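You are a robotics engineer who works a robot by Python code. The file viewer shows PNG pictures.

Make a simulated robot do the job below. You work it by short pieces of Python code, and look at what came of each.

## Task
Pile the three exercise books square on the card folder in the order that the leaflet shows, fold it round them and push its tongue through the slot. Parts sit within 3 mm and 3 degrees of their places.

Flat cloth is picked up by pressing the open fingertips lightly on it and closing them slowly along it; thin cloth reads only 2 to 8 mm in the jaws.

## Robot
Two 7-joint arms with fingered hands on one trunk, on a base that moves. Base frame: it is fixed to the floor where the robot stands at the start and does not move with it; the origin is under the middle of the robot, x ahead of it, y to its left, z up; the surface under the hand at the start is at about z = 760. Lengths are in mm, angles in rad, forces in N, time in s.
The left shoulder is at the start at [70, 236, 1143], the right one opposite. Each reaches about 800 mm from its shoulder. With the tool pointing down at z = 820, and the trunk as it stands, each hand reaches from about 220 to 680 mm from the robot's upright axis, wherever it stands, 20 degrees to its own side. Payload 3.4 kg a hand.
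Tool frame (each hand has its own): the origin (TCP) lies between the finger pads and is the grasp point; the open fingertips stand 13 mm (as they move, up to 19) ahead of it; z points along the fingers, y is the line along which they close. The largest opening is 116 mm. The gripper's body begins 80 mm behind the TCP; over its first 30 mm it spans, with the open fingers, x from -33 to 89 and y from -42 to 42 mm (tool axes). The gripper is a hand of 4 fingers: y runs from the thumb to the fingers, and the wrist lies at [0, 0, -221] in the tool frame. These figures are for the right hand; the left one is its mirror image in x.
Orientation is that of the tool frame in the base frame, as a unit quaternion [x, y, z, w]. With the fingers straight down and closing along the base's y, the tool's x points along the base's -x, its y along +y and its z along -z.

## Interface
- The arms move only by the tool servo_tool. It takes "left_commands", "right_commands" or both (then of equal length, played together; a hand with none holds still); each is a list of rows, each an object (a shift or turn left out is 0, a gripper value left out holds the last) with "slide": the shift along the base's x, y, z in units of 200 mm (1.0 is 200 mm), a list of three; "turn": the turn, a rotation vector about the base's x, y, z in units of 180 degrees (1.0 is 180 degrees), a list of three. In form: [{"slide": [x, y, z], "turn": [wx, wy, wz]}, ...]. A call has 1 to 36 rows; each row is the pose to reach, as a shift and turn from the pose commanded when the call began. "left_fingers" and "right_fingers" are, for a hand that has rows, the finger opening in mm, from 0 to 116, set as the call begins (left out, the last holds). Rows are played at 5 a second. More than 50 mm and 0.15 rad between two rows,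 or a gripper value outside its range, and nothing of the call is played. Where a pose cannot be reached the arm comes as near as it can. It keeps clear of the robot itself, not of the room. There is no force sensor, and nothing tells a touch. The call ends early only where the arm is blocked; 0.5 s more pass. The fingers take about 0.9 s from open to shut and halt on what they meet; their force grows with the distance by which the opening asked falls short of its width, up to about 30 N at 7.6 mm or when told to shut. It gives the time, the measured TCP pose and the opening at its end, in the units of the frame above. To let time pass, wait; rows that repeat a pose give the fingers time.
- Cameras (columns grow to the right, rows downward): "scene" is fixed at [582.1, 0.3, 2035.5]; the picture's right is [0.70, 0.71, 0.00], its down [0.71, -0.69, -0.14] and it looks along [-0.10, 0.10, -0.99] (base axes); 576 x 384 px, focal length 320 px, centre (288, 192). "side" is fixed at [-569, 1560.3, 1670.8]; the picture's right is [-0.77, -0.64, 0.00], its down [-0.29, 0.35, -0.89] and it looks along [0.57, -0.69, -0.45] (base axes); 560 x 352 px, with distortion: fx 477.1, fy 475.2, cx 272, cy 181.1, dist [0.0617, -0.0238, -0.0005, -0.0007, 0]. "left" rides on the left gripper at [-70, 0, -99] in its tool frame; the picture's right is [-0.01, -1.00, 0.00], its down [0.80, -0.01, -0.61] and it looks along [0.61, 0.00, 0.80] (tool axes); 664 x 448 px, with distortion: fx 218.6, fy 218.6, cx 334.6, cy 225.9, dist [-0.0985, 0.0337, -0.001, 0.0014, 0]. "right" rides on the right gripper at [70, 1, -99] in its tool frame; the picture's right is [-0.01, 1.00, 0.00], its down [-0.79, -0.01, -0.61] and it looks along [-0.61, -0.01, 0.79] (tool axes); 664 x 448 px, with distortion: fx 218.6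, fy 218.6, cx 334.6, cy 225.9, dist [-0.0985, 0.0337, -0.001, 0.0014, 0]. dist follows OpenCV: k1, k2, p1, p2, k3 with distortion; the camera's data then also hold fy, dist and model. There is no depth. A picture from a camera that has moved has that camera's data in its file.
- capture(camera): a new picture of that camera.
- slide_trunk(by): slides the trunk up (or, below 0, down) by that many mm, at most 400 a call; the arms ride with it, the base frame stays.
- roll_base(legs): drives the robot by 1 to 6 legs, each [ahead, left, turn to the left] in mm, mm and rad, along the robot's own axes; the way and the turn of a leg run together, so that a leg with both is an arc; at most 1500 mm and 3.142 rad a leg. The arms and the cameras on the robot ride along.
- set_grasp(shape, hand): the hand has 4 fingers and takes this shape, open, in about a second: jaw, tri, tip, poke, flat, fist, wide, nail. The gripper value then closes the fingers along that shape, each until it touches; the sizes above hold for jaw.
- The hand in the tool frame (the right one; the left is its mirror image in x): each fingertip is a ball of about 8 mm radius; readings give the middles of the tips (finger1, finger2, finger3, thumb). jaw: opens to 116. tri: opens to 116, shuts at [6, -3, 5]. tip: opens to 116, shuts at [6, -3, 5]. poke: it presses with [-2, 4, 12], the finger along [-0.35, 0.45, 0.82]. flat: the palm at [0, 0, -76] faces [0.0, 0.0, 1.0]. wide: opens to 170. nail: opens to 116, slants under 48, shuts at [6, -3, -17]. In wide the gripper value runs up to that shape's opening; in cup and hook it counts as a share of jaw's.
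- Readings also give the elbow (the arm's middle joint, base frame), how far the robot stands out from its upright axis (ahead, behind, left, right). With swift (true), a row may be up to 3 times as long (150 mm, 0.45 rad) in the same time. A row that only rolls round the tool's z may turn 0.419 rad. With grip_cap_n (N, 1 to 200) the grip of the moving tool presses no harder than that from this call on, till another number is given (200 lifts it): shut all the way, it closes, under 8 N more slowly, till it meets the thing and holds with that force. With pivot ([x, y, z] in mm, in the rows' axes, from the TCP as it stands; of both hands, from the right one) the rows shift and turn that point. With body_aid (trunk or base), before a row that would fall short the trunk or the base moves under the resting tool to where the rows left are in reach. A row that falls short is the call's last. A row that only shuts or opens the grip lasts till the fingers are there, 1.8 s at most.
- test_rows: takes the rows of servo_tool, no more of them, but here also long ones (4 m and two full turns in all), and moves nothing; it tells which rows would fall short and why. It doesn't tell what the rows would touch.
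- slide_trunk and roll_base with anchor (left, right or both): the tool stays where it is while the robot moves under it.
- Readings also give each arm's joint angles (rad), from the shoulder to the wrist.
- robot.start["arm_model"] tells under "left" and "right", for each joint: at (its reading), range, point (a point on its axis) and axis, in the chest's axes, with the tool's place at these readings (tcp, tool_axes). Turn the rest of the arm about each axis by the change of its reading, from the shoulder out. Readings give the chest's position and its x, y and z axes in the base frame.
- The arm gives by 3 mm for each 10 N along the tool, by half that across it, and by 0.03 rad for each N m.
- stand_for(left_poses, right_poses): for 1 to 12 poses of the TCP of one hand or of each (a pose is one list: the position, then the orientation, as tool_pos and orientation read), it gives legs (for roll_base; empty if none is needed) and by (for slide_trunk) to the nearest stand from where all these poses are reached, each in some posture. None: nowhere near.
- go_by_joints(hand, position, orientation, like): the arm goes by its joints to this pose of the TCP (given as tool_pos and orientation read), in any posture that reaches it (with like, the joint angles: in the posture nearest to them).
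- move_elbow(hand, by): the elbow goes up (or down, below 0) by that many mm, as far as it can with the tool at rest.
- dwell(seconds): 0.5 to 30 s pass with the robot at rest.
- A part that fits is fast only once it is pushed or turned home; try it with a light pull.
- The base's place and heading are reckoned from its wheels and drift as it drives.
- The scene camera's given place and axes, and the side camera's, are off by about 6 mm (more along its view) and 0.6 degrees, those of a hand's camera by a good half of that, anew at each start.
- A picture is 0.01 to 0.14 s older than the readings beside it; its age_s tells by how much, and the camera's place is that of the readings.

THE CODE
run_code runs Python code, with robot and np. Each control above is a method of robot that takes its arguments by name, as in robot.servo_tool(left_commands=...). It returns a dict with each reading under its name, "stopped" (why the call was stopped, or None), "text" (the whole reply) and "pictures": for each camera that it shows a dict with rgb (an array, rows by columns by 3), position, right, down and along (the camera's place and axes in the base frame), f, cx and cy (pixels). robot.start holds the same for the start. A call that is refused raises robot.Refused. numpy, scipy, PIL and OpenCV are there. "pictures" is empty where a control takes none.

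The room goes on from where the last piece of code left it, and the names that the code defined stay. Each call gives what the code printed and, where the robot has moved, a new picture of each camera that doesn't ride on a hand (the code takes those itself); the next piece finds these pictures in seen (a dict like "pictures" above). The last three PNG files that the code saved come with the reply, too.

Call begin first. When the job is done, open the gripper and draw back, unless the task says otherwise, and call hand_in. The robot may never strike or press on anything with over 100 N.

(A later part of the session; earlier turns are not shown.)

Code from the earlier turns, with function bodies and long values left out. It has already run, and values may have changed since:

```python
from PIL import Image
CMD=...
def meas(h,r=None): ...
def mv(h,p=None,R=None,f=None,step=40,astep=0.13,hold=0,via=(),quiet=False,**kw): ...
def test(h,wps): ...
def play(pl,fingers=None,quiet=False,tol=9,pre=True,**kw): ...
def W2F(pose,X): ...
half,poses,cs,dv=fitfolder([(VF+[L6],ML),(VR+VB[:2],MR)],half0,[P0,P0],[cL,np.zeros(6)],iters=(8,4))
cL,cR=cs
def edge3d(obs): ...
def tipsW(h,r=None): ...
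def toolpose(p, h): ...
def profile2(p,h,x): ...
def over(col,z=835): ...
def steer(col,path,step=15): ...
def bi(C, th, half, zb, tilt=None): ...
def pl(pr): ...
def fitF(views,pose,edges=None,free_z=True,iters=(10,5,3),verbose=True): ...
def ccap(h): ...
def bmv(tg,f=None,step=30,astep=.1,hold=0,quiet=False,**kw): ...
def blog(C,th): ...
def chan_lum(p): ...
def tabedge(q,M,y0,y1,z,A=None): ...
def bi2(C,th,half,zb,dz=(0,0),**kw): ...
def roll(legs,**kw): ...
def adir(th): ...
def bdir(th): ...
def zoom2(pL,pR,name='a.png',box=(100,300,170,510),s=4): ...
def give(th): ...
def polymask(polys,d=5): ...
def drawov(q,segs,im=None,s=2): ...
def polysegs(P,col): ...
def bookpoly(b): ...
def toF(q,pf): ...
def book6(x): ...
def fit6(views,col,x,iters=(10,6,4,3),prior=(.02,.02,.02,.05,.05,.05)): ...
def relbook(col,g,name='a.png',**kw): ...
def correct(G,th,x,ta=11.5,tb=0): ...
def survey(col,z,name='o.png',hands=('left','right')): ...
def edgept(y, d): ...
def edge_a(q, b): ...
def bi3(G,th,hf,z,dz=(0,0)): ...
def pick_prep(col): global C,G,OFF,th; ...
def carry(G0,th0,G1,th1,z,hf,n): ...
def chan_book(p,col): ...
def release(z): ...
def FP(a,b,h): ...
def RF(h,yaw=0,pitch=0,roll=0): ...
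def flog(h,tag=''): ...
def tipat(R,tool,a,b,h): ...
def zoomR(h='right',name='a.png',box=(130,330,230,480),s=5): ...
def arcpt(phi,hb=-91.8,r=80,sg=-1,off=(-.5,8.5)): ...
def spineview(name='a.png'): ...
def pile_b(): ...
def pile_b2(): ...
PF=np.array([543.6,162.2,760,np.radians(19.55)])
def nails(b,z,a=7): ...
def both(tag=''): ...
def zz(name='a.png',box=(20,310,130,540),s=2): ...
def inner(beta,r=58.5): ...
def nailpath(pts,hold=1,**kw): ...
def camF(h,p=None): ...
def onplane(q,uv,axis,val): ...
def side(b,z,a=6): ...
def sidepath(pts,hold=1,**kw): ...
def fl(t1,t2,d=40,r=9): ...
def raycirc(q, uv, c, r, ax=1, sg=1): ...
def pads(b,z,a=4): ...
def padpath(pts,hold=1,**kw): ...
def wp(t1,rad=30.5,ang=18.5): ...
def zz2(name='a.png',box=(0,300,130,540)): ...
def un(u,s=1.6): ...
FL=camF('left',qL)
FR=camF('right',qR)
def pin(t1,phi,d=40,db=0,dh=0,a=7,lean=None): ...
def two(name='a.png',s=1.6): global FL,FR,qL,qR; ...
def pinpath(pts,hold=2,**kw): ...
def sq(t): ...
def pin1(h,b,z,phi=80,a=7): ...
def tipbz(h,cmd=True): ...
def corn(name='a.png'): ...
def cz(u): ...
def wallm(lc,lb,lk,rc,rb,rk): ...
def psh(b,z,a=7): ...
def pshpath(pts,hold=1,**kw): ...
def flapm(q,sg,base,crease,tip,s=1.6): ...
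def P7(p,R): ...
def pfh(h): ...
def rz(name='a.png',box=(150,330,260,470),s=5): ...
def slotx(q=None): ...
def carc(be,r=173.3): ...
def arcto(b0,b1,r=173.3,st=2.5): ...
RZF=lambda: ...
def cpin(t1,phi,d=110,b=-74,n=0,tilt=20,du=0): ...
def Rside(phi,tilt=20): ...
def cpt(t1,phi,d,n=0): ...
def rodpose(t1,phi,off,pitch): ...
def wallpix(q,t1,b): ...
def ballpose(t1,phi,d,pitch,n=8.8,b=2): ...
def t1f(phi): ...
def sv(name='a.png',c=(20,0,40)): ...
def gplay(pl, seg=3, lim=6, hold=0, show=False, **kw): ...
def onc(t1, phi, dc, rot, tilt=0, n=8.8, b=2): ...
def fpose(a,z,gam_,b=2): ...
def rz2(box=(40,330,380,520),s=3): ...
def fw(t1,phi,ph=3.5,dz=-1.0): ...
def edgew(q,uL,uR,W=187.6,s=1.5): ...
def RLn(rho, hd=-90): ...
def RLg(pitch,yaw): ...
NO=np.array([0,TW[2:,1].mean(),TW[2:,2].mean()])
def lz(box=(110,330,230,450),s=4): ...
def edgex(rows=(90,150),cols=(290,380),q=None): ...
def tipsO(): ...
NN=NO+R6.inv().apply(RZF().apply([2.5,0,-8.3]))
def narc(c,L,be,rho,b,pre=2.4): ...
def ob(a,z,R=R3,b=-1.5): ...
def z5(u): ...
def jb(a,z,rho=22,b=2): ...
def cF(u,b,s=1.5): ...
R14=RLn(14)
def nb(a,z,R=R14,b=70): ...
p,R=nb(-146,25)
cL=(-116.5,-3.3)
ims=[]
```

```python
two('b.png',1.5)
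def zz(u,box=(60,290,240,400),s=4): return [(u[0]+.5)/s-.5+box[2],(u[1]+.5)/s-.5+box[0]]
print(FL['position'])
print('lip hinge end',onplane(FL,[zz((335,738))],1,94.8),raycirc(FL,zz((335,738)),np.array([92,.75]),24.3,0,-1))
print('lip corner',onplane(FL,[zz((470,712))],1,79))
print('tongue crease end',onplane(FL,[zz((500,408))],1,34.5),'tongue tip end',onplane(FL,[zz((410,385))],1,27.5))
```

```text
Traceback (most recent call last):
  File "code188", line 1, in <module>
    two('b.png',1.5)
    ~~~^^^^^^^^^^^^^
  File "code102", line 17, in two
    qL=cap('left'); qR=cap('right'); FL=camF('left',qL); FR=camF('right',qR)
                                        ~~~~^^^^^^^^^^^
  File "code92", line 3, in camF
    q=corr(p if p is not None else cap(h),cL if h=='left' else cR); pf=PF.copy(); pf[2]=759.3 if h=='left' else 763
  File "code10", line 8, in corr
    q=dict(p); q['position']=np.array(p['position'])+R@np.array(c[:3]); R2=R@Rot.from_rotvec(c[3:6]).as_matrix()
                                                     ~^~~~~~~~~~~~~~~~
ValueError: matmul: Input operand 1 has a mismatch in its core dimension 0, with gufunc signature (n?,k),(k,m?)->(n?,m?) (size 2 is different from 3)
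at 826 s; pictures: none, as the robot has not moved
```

```python
print(type(cs), cs)
assert np.allclose(cs[1],cR)
cL=np.array(cs[0]); CL_BACKUP=cL.copy()
two('b.png',1.5)
def zz(u,box=(60,290,240,400),s=4): return [(u[0]+.5)/s-.5+box[2],(u[1]+.5)/s-.5+box[0]]
print(FL['position'])
print('lip hinge end',onplane(FL,[zz((335,738))],1,94.8),raycirc(FL,zz((335,738)),np.array([92,.75]),24.3,0,-1))
print('lip corner',onplane(FL,[zz((470,712))],1,79))
print('tongue crease end',onplane(FL,[zz((500,408))],1,34.5),'tongue tip end',onplane(FL,[zz((410,385))],1,27.5))
```

```text
<class 'list'> [array([ 1.4,  0.7, -2.5, -0. , -0. ,  0. ]), array([ 0.3,  1.5,  2.3, -0. , -0. ,  0. ])]
[-149.1    1.8  107.4]
lip hinge end [[-116.7   94.8    8.4]] [(11.8, array([ 97.4, 115.8,   5.7])), (-48.1, array([119. , 108.2, -17.3]))]
lip corner [[-138.6   79.    15.7]]
tongue crease end [[-139.8   34.5   19.9]] tongue tip end [[-133.6   27.5   35.1]]
at 826 s; pictures: b.png
```

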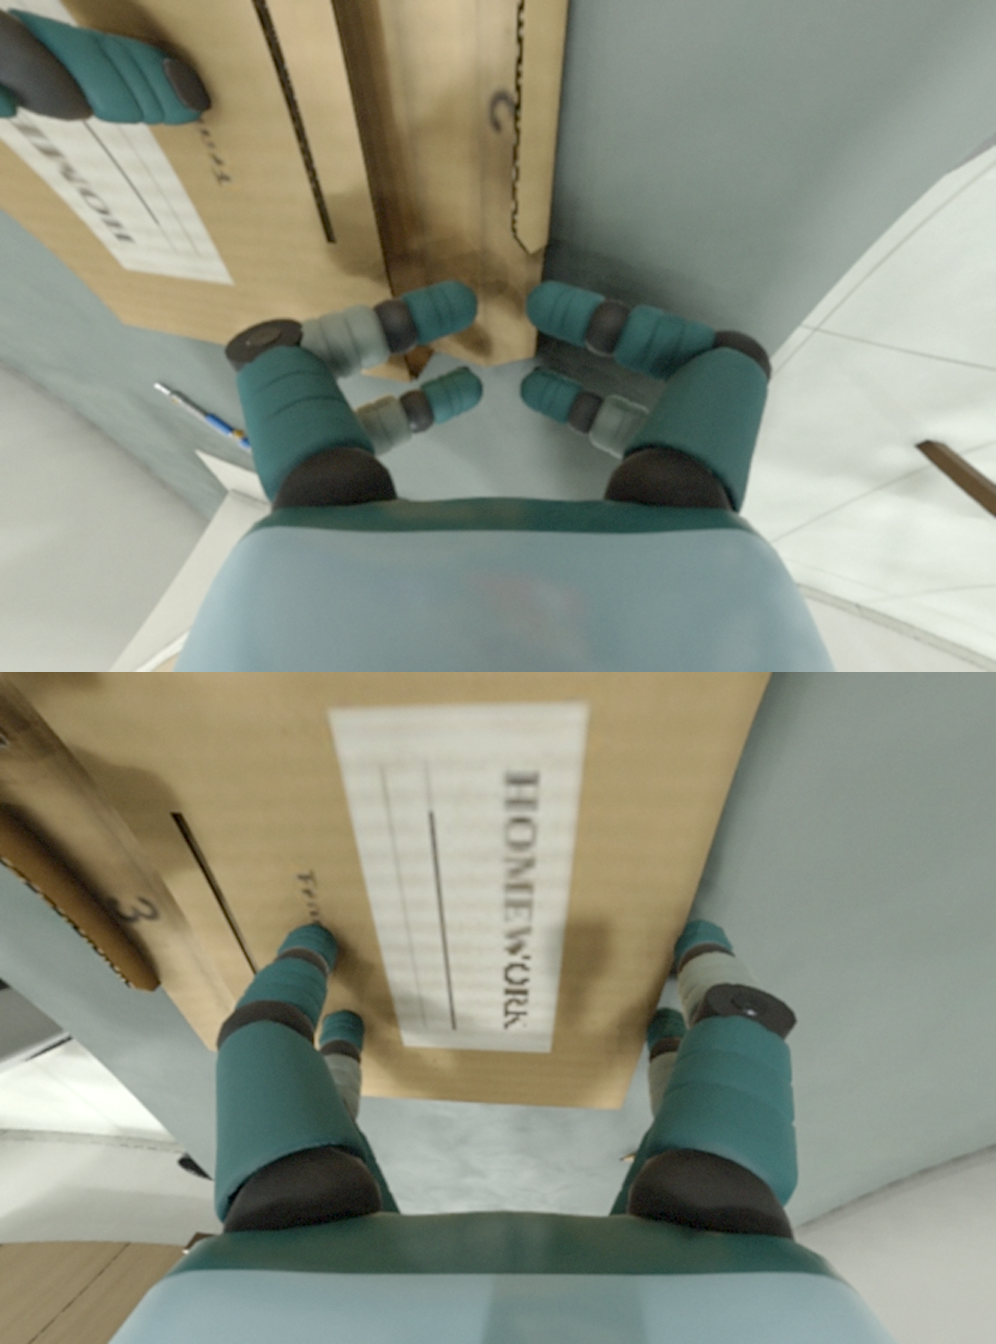

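```python
ims=[]
for seg in ([(-131.4,10.1),(-129.9,11.6)],[(-128.3,12.3),(-126.5,12.6)]):
    play({'left':[nb(*p) for p in seg+[seg[-1]]]},quiet=True,tol=14)
    flog('left',seg[-1]); ims.append(lz((60,290,240,400),4))
Image.fromarray(np.hstack(ims)).save('a.png'); flog('right'); two('b.png',1.5)
```

```text
(-129.9, 11.6) left tcp [-120.1   72.1    9.2] err [-5.7  2.1  2.8] w 14.4 tips [-110.3   53.1   29.6] [-110.    90.8   28.8] [-138.6   91.3   22.1] [-139.5   54.5   22. ]
(-126.5, 12.6) left tcp [-119.4   71.2   12. ] err [-8.4  1.2  4.6] w 14.3 tips [-109.6   52.1   32.4] [-109.2   89.8   31.6] [-137.8   90.4   24.9] [-139.7   51.9   24.7]
 right tcp [ 28.2 -22.7  29.4] err [1.  0.3 4.9] w 114.6 tips [94.7 -3.1 22.3] [ 95.1 -42.4  21.2] [-37.5 -41.   27.5] [-36.8  -3.2  30. ]
at 829 s; pictures: scene, side, a.png, b.png
```

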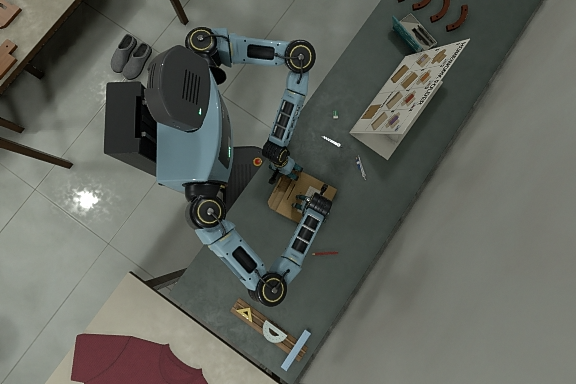

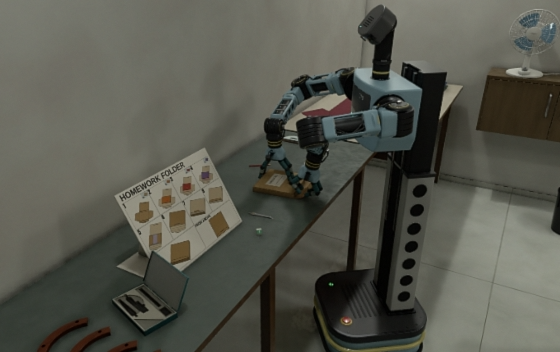

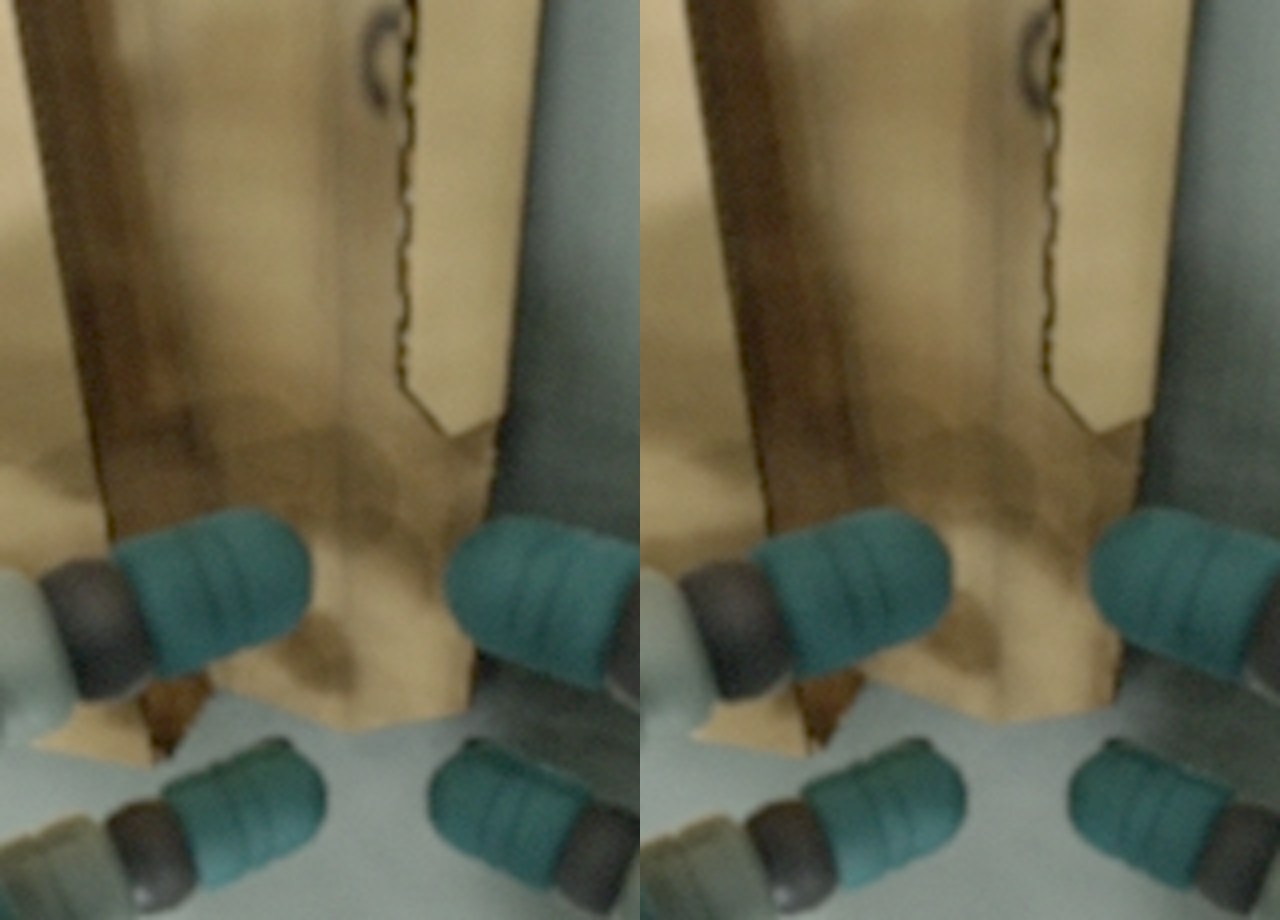

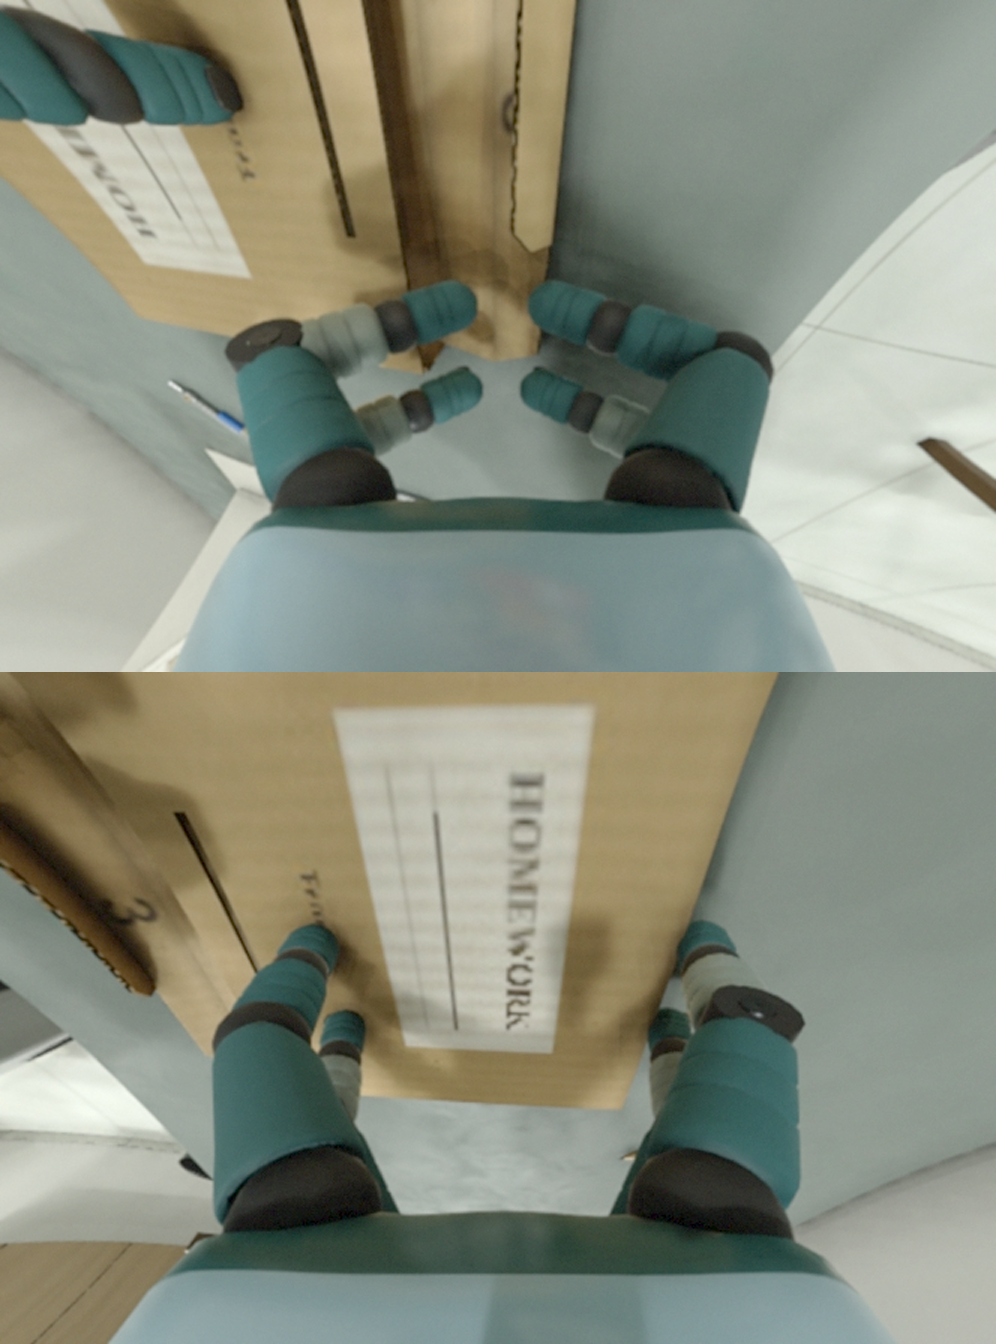

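```python
print(FL['position'])
print('lip hinge end',onplane(FL,[zz((358,722))],1,94.8))
print('lip corner',onplane(FL,[zz((472,703))],1,79))
print('base corner',onplane(FL,[zz((220,682))],2,1.5),'cover corner',onplane(FL,[zz((168,755))],2,24))
print('tongue crease end',onplane(FL,[zz((512,410))],1,34.5),'tongue tip end',onplane(FL,[zz((408,383))],1,27.5))
print('slot',onplane(FL,[un(u,1.5) for u in [(290,2),(351,236)]],2,23.5),'cover edge',onplane(FL,[un(u,1.5) for u in [(361,2),(405,270)]],2,23.5))
sv('a.png',(-120,60,20))
```

```text
[-144.2    1.   112.7]
lip hinge end [[-113.7   94.8    7.8]]
lip corner [[-133.3   79.    17.8]]
base corner [[-86.6  96.2   1.5]] cover corner [[-87.4  93.4  24. ]]
tongue crease end [[-136.    34.5   23. ]] tongue tip end [[-127.8   27.5   37.2]]
slot [[-70.9 -19.3  23.5]
 [-70.3  36.7  23.5]] cover edge [[-89.5 -18.4  23.5]
 [-88.3  47.3  23.5]]
at 829 s; pictures: a.png
```

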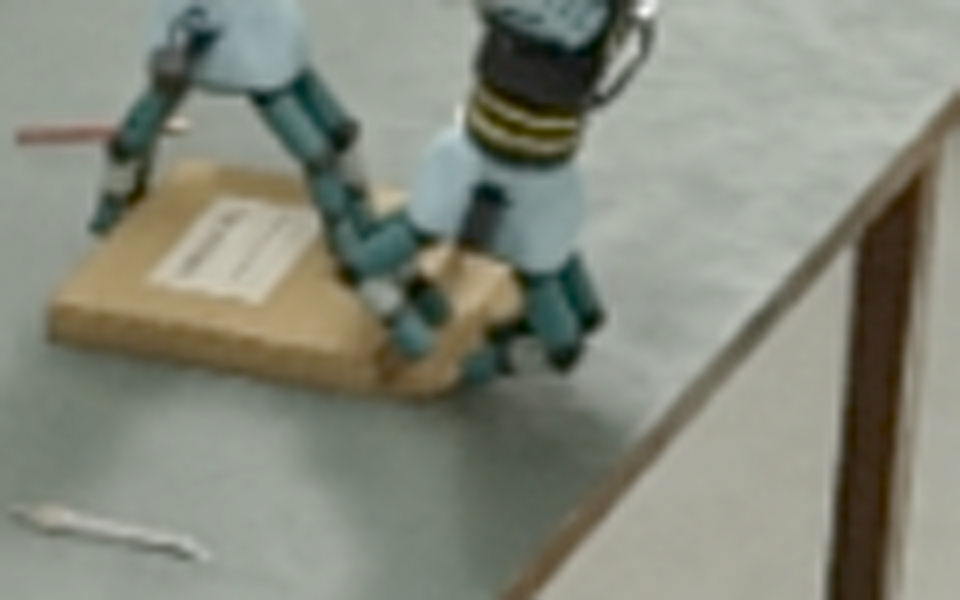

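```python
def nw(psi,r,rho=14,b=70):
    t=np.radians(psi); return nb(-90.5-r*np.cos(t)+1.5,.75+r*np.sin(t)-3.3,RLn(rho),b)
def nlog(tag=''):
    P,R=meas('left'); T=W2F(PF,tipsW('left')); n=T[3]+W2F([0,0,0,PF[3]],R.apply(NN-NO)); e=W2F([0,0,0,PF[3]],P-CMD['left'][0])
    print(tag,'ball',T[3],'far',T[2],'nail r %.1f psi %.1f'%(np.hypot(n[0]+90.5,n[2]-.75),np.degrees(np.arctan2(n[2]-.75,-90.5-n[0]))),'err',e,'rot',np.round(np.degrees(W2F([0,0,0,PF[3]],(R*CMD['left'][1].inv()).as_rotvec())),1))
nlog('now'); ims=[]
for seg in ([(23,41.5),(25,42.5),(28,43)],[(31,43),(34,43),(37,43)]):
    play({'left':[nw(*p) for p in seg+[seg[-1]]]},quiet=True,tol=14)
    nlog(seg[-1]); ims.append(lz((60,290,240,400),4))
Image.fromarray(np.hstack(ims)).save('a.png'); flog('right'); two('b.png',1.5)
```

```text
now ball [-139.7   51.9   24.7] far [-137.8   90.4   24.9] nail r 48.4 psi 19.4 err [-8.4  1.2  4.6] rot [-0.5  0.4 -0.9]
(28, 43) ball [-133.5   52.9   32.7] far [-135.2   91.    29.9] nail r 46.2 psi 31.5 err [-5.1  1.8  4.7] rot [-0.7  0.3 -0.6]
(37, 43) ball [-126.4   52.8   34.2] far [-126.6   90.5   34. ] nail r 41.2 psi 38.4 err [0.  1.6 3. ] rot [-0.5  0.2 -0. ]
 right tcp [ 27.6 -22.2  29.9] err [0.4 0.8 5.4] w 116.1 tips [93.6 -2.9 21.5] [ 92.6 -41.6  20.6] [-40.  -40.7  28.6] [-39.8  -3.4  29.8]
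at 832 s; pictures: scene, side, a.png, b.png
```

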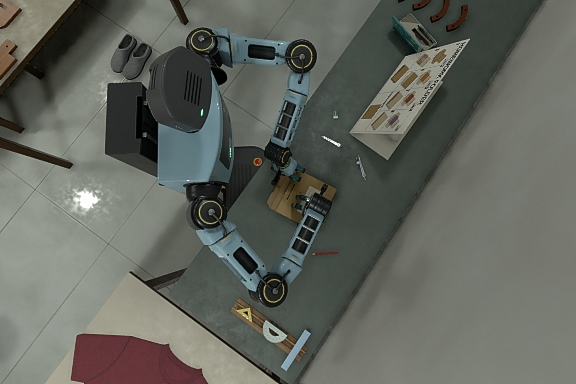

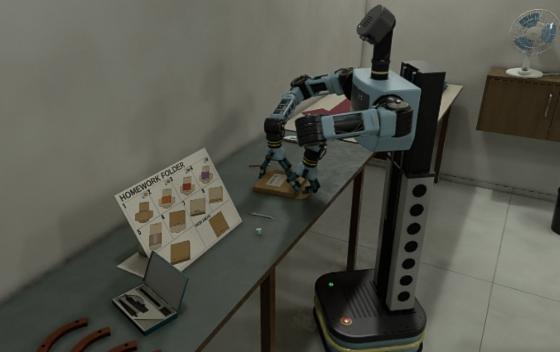

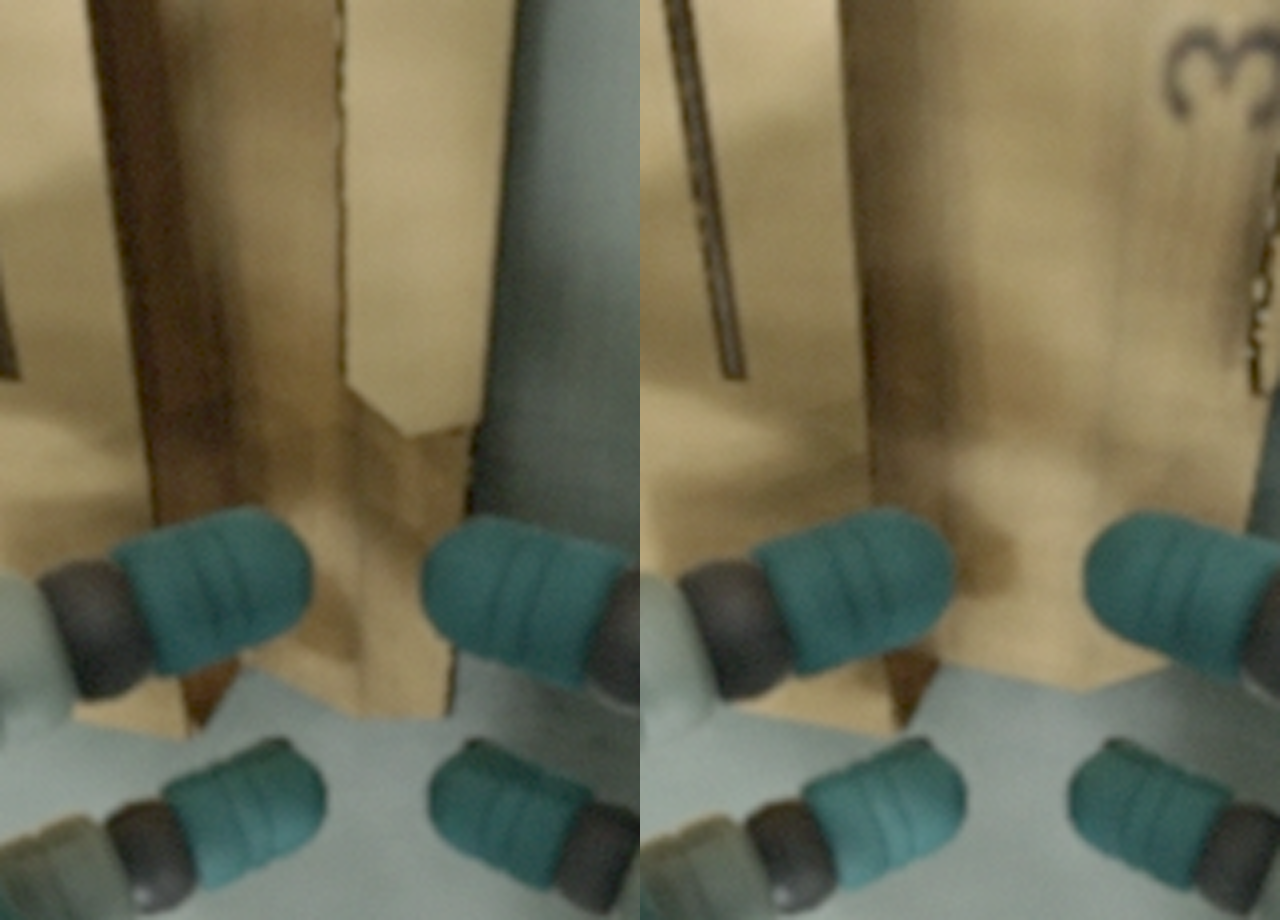

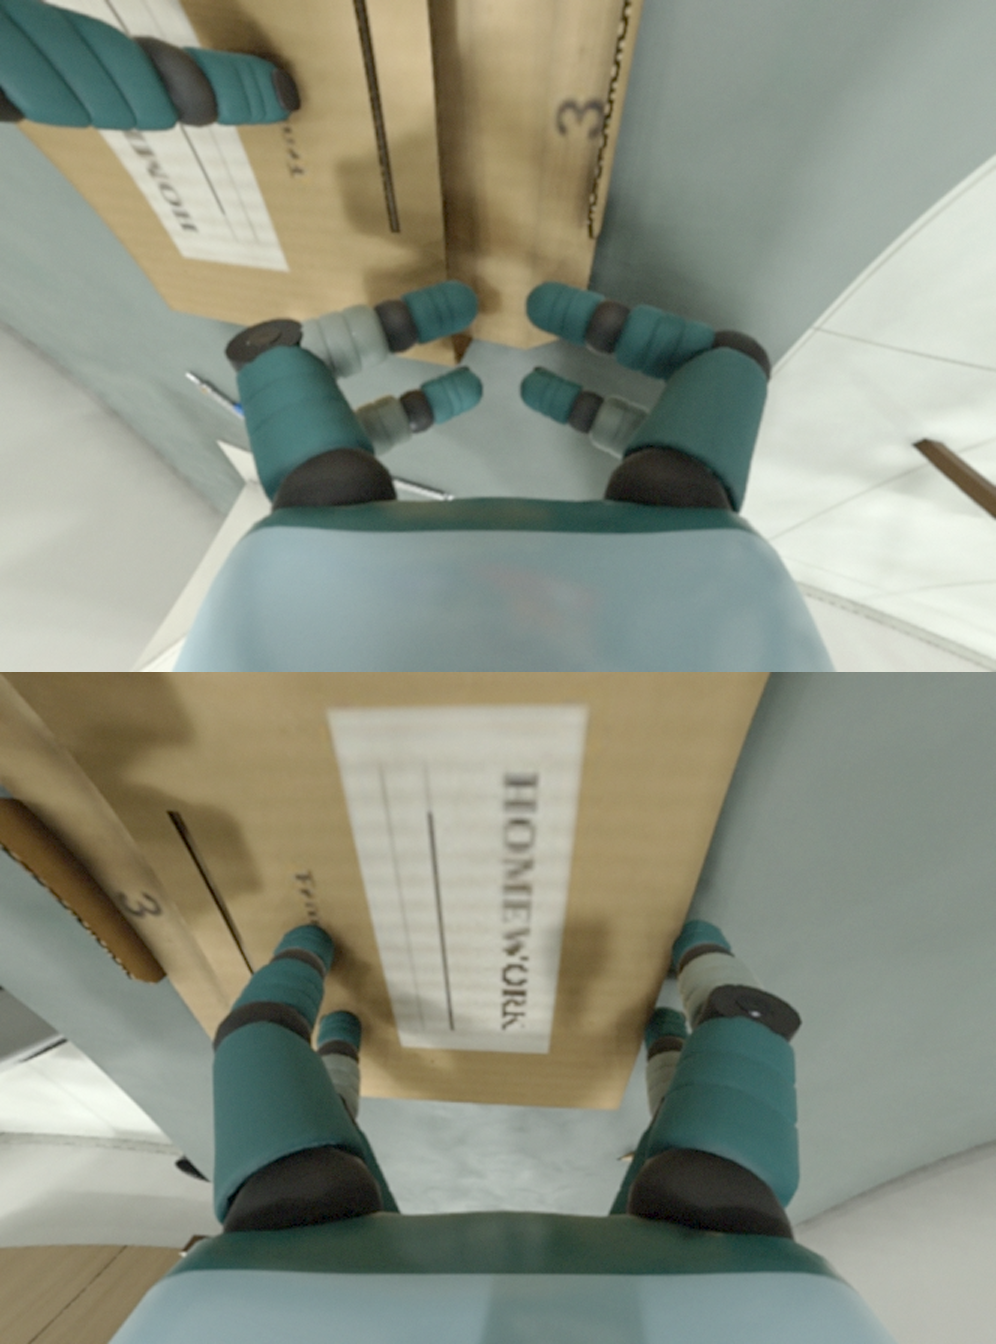

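```python
print(FL['position'])
print('lip hinge end',cF((523,348),94.8),'base corner',onplane(FL,[un((472,339),1.5)],2,1.5))
print('tongue crease end',cF((598,237),34.5))
way=[nb(-140,34),nb(-152,34),nb(-160,30)]
play({'left':way+[way[-1]]},quiet=True,tol=14); nlog()
two('b.png',1.5); Image.fromarray(lz((60,290,240,400),4)).save('a.png'); sv('c.png',(-120,60,20))
```

```text
[-131.5   -0.4  121.9]
lip hinge end [-112.2   94.8    4.5] base corner [[-86.3  96.7   1.5]]
tongue crease end [-136.1   34.5   19.6]
 ball [-164.5   53.7   41.8] far [-164.7   91.4   41.6] nail r 77.8 psi 25.2 err [-1.4  2.5  3.9] rot [-0.5  0.2 -0. ]
at 833 s; pictures: scene, side, b.png, a.png, c.png
```

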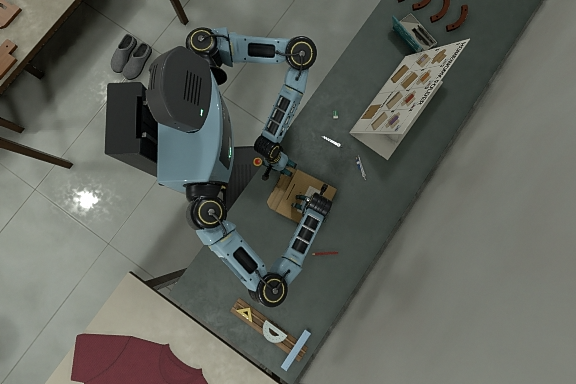

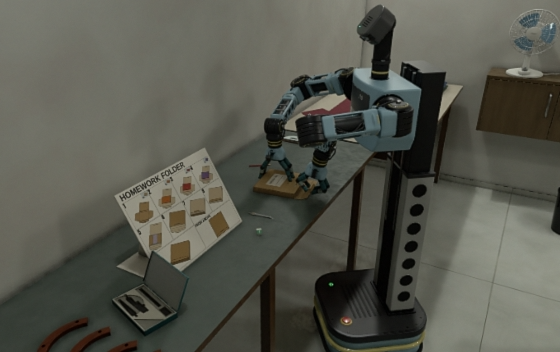

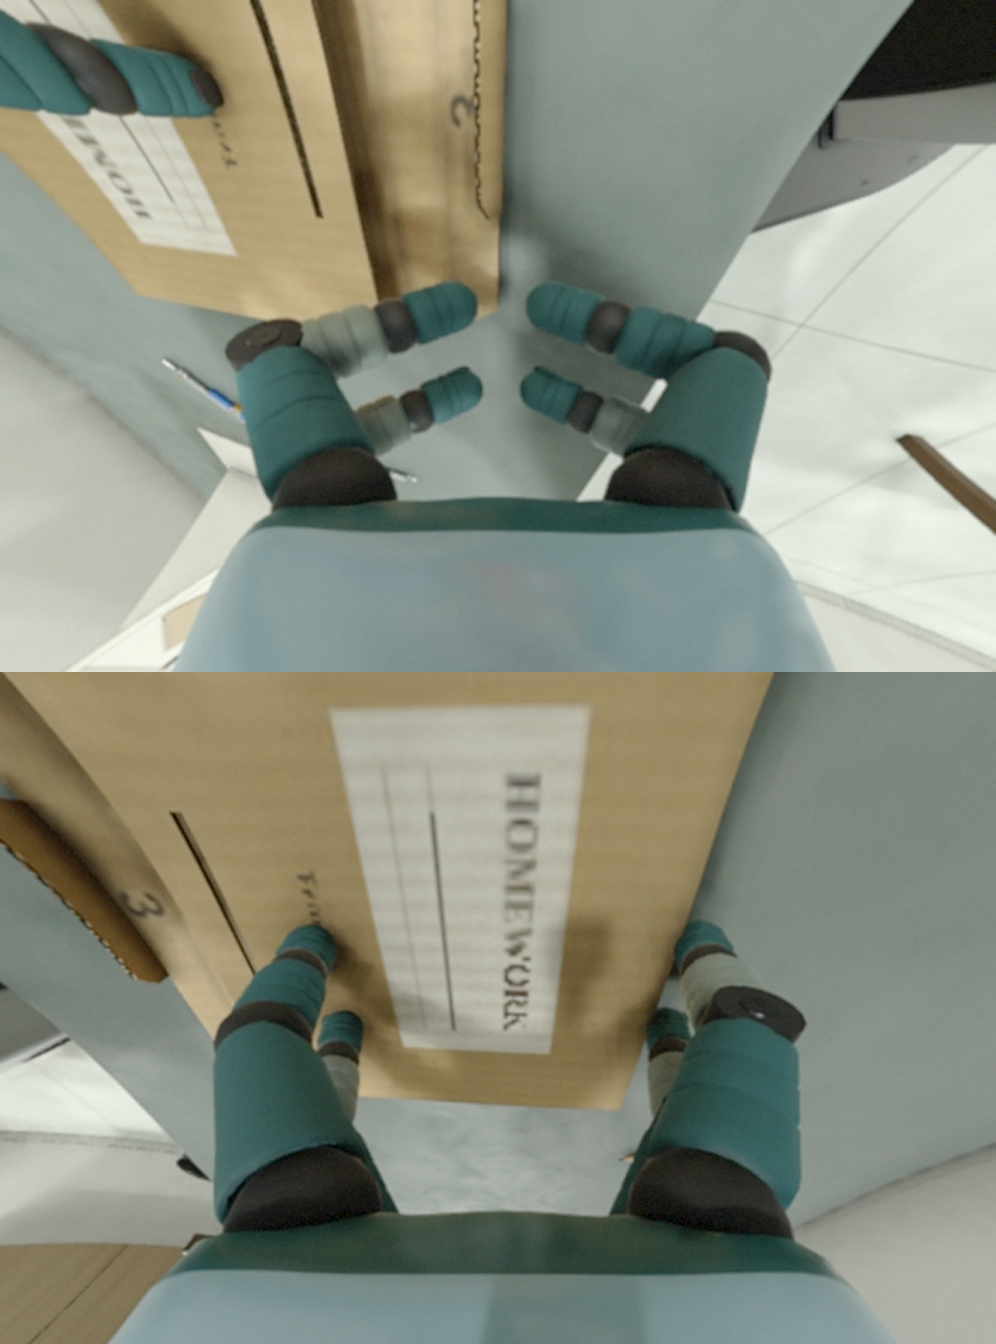

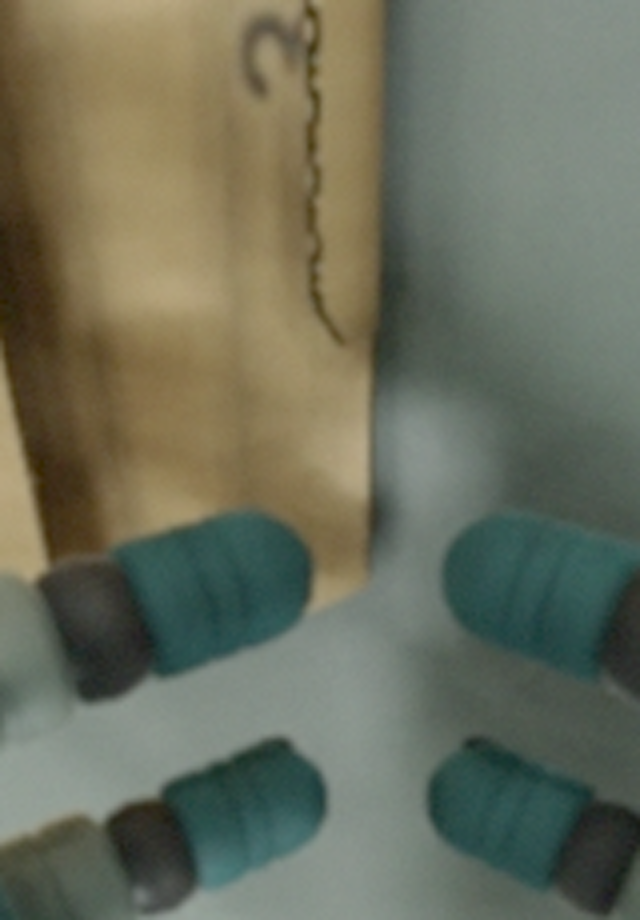

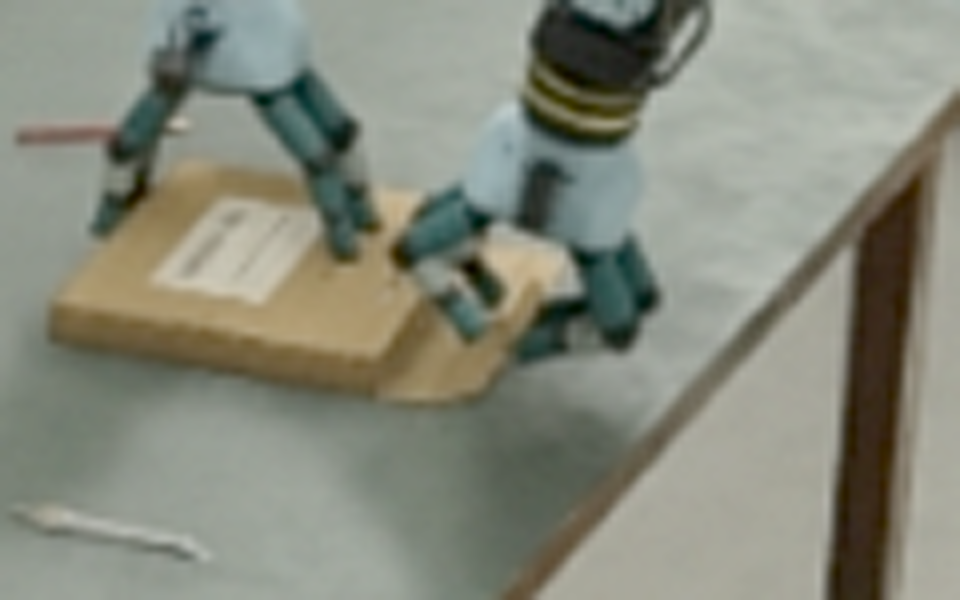

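```python
print(FL['position'])
for b in (77.7,79,80): print('lip corner',b,onplane(FL,[zz((370,583))],1,b))
print('tongue crease end',onplane(FL,[zz((378,338))],1,34.5), 'tip end',onplane(FL,[zz((313,290))],1,27.5))
print('right cam now ',onplane(FR,[un((164,978-672),1.5)],1,-34),onplane(FR,[un((22,801-672),1.5)],1,34))
print('right cam flat',onplane(FR,[un((173,975-672),1.5)],1,-34),onplane(FR,[un((36,805-672),1.5)],1,34))
print(raycirc(FR,un((164,978-672),1.5),np.array([114,.75]),23,0,-1),raycirc(FR,un((173,975-672),1.5),np.array([114,.75]),23,0,-1))
print(raycirc(FR,un((22,801-672),1.5),np.array([114,.75]),23,0,-1),raycirc(FR,un((36,805-672),1.5),np.array([114,.75]),23,0,-1))
```

```text
[-170.5    0.7  129.1]
lip corner 77.7 [[-139.2   77.7    9.3]]
lip corner 79 [[-138.7   79.     7.3]]
lip corner 80 [[-138.3   80.     5.7]]
tongue crease end [[-142.6   34.5   18.4]] tip end [[-136.    27.5   24.3]]
right cam now  [[-144.1  -34.     4.1]] [[-193.7   34.   -34. ]]
right cam flat [[-142.   -34.     1.1]] [[-167.9   34.   -18.6]]
[(86.7, array([-21.7, 115.3,  23.7])), (24.7, array([-30.1, 134.9,  10.4]))] [(99.2, array([-20.3, 110.3,  23.5])), (10.3, array([-31.7, 136.6,   4.9]))]
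[(96.6, array([ 37. , 111.4,  23.6])), (13.4, array([ 36.1, 136.4,   6.1]))] [(102.0, array([ 36.4, 109.2,  23.2])), (7.0, array([ 35.3, 136.8,   3.6]))]
at 833 s; pictures: none, as the robot has not moved
```

```python
play({'left':[nb(-157,18),nb(-154,8),nb(-152,0),nb(-151,-3.5),nb(-150,-3.8),nb(-150,-3.8)]},quiet=True,tol=14); nlog('down')
ims=[]
for a in (-146,-143.5,-141.5,-139.5):
    play({'left':[nb(a,-3.8)]*2},quiet=True,tol=14); nlog(a); ims.append(lz((120,290,280,400),4))
Image.fromarray(np.hstack(ims)).save('a.png'); flog('right')
```

```text
down ball [-154.6   52.9    8.6] far [-154.8   90.5    8.4] nail r 60.5 psi -0.0 err [-1.5  1.6  4.5] rot [-0.5  0.2 -0. ]
-146 ball [-149.2   51.8    7.7] far [-149.4   89.5    7.5] nail r 55.1 psi -1.0 err [-0.1  0.6  3.6] rot [-0.5  0.2 -0. ]
-143.5 ball [-146.9   52.     7.2] far [-147.1   89.7    7. ] nail r 52.8 psi -1.5 err [-0.4  0.8  3.1] rot [-0.5  0.2 -0. ]
-141.5 ball [-145.9   52.8    7.8] far [-146.1   90.5    7.6] nail r 51.8 psi -0.9 err [-1.3  1.6  3.7] rot [-0.5  0.2 -0. ]
-139.5 ball [-145.    53.5    9. ] far [-144.2   90.8    9.2] nail r 50.9 psi 0.4 err [-1.4  1.9  5.3] rot [-0.5  0.2 -0. ]
 right tcp [ 27.  -22.9  29.8] err [-0.1  0.1  5.3] w 115.9 tips [93.  -3.2 21.2] [ 92.6 -41.1  20.8] [-39.1 -41.   28.9] [-39.2  -3.5  28.9]
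at 837 s; pictures: scene, side, a.png
```

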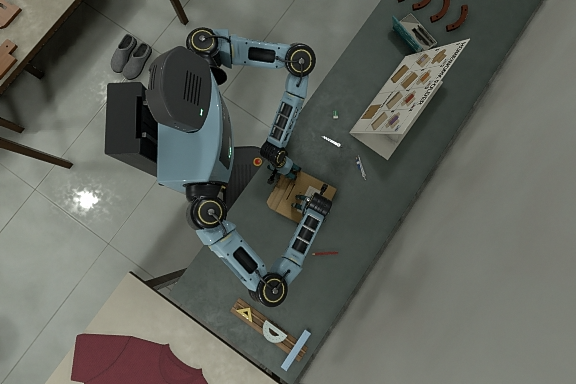

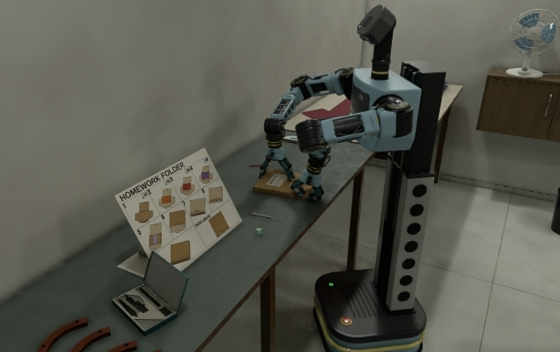

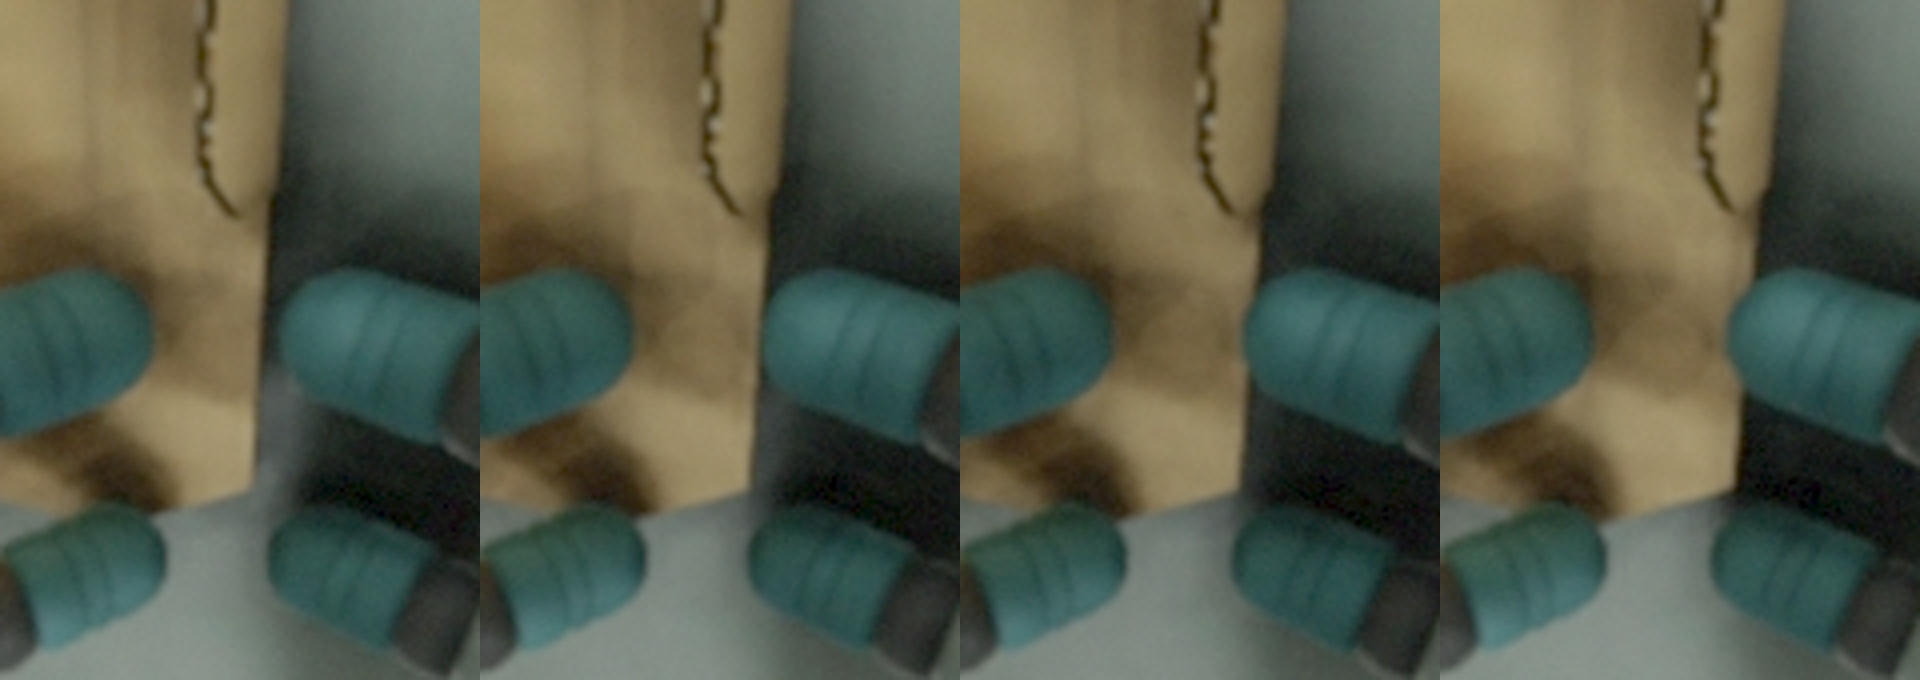

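```python
def lp(al,ph,pre,rho,b=70):
    A,Pp=np.radians([al,ph]); da=47.3-24.3*np.cos(A)-23*np.cos(Pp); h=.75+24.3*np.sin(A)+23*np.sin(Pp)
    psi=np.arctan2(h-.75,47.3-da); n=np.radians(20-(rho-14)); n0=np.radians(20); R=RLn(rho)
    a=-144.6+da-.38+6.5*(np.cos(n0)-np.cos(n))+pre*np.cos(psi); z=4.2+h-6+6.5*(np.sin(n)-np.sin(n0))-pre*np.sin(psi)
    return (tipat(R,NO,a,b,z),R)
test('left',[lp(3,10,3,14),lp(12,28,3,20),lp(16,52,2.5,28),lp(15,78,1.5,30),lp(10,118,1.5,30)])
ims=[]
for seg in ([(3,10,3,14),(5,14,3.2,15),(8,19,3.2,17),(10,24,3.2,19),(12,29,3.2,21)],[(13.5,35,3.2,23),(15,41,3,25),(15.5,47,3,27)]):
    play({'left':[lp(*p) for p in seg+[seg[-1]]]},quiet=True,tol=14); nlog(seg[-1]); ims.append(lz((60,290,240,400),4))
Image.fromarray(np.hstack(ims)).save('a.png'); flog('right')
```

```text
every row is in reach
left fingertips at the last pose, as now bent (base frame): [[448.0, 179.0, 799.0], [435.0, 215.0, 799.0], [411.0, 206.0, 784.0], [423.0, 170.0, 784.0]]
(12, 29, 3.2, 21) ball [-141.5   52.8   19.5] far [-141.8   89.8   19.2] nail r 47.8 psi 13.8 err [-3.4  0.9  6.1] rot [-0.4  0.2 -0.1]
(15.5, 47, 3, 27) ball [-139.8   53.2   25.8] far [-139.    90.2   24.4] nail r 47.7 psi 22.4 err [-4.9  1.2  5.2] rot [-0.6  0.4 -0.3]
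 right tcp [ 26.5 -21.9  29.6] err [-0.6  1.1  5.1] w 114.4 tips [91.9 -3.3 21.7] [ 91.4 -39.9  21. ] [-39.6 -39.7  28.8] [-39.5  -3.5  28.3]
at 840 s; pictures: scene, side, a.png
```

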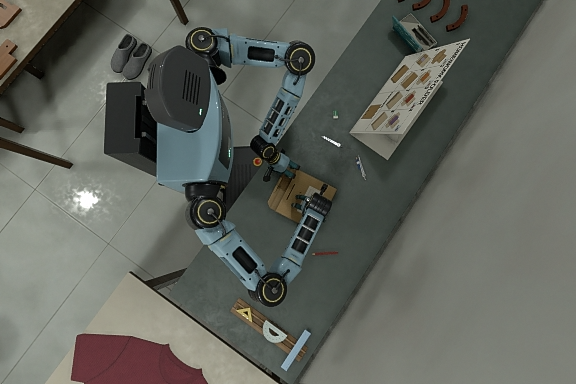

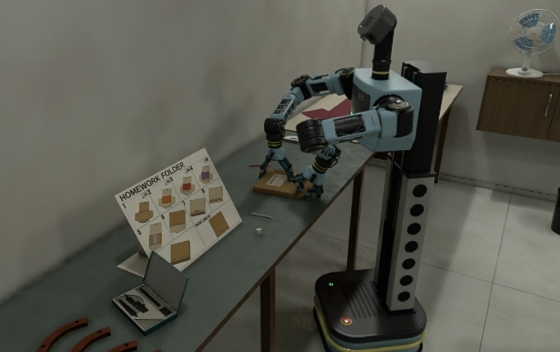

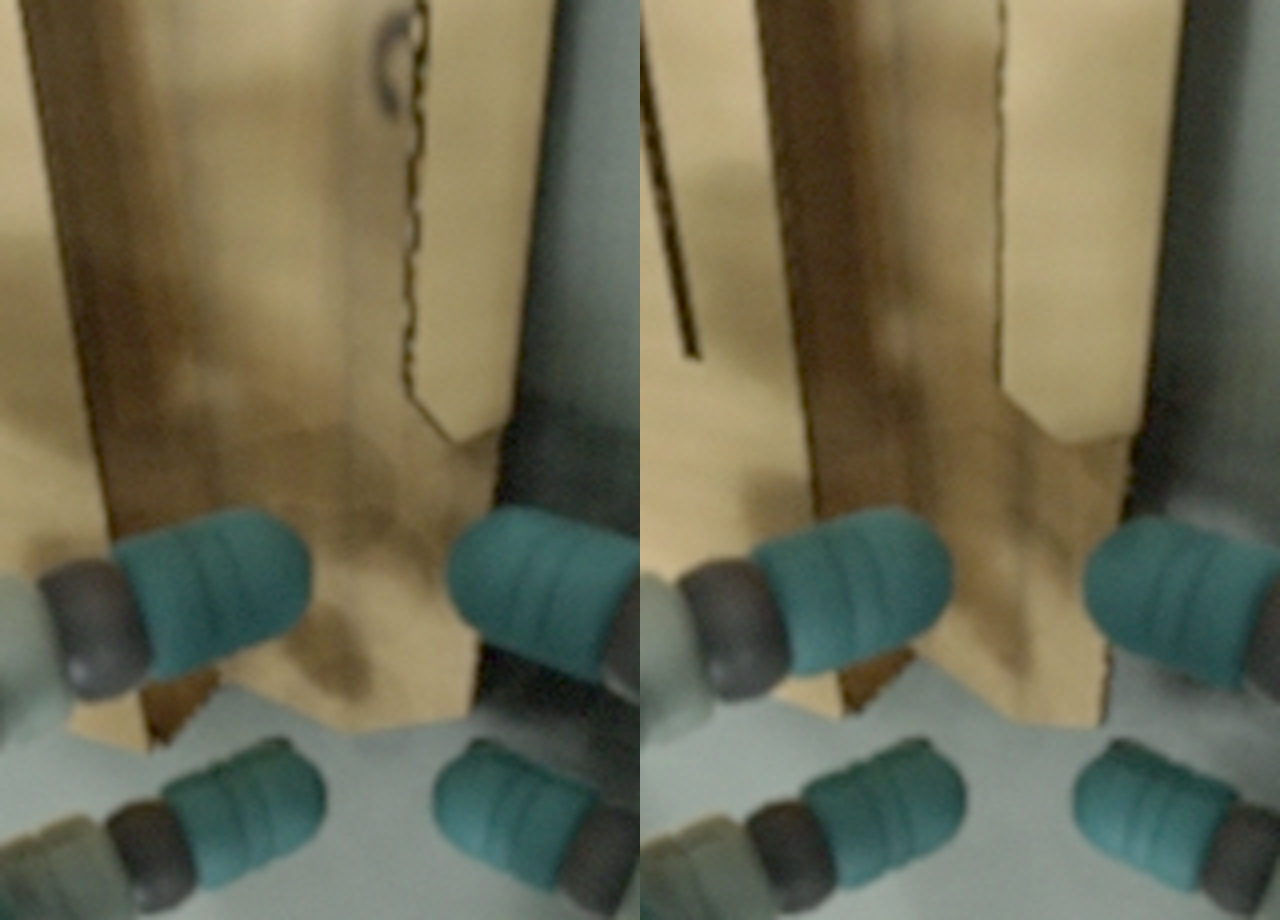

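```python
def angs(q,base,hinge,corner,tc=None,tt=None,f=zz):
    B=onplane(q,[f(base)],2,1.0)[0]; H=onplane(q,[f(hinge)],1,95.5)[0]; C=onplane(q,[f(corner)],1,79.5)[0]
    an=lambda p,r: np.degrees(np.arctan2(r[2]-p[2],p[0]-r[0]))
    print('base',B,'hinge',H,'corner',C,'alpha %.0f phi %.0f'%(an(B,H),an(H,C)),'len %.1f %.1f'%(np.linalg.norm((H-B)[[0,2]]),np.linalg.norm((C-H)[[0,2]])))
    if tc: 
        T=onplane(q,[f(tc)],1,35.5)[0]; U=onplane(q,[f(tt)],1,28.5)[0]; print(' tongue',T,U,'dir %.0f'%an(T,U))
two('b.png',1.5); angs(FL,(275,652),(378,720),(462,722),(502,432),(363,388))
ims=[]
for seg in ([(16,52,3,28),(16,57,3,29)],[(16,62,2.8,30),(15.5,67,2.6,30)]):
    play({'left':[lp(*p) for p in seg+[seg[-1]]]},quiet=True,tol=14); nlog(seg[-1]); ims.append(lz((60,290,240,400),4))
Image.fromarray(np.hstack(ims)).save('a.png'); flog('right')
```

```text
base [-87.2  97.7   1. ] hinge [-114.5   95.5   11.9] corner [-133.4   79.5   23.7] alpha 22 phi 32 len 29.3 22.3
 tongue [-137.1   35.5   28.4] [-127.8   28.5   41. ] dir 127
(16, 57, 3, 29) ball [-137.7   53.9   28.9] far [-136.7   91.8   27.9] nail r 46.9 psi 27.3 err [-5.8  2.7  6.4] rot [-0.3  0.5 -0.5]
(15.5, 67, 2.6, 30) ball [-136.2   52.3   30.8] far [-135.1   90.2   29.6] nail r 46.4 psi 30.3 err [-7.2  1.   6.6] rot [-0.6  0.4 -0.7]
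 right tcp [ 26.7 -23.   30.2] err [-0.5  0.   5.7] w 115.8 tips [92.1 -3.9 21.3] [ 92.4 -42.2  21.1] [-39.5 -40.8  29.2] [-39.   -4.1  29.4]
at 842 s; pictures: scene, side, b.png, a.png
```

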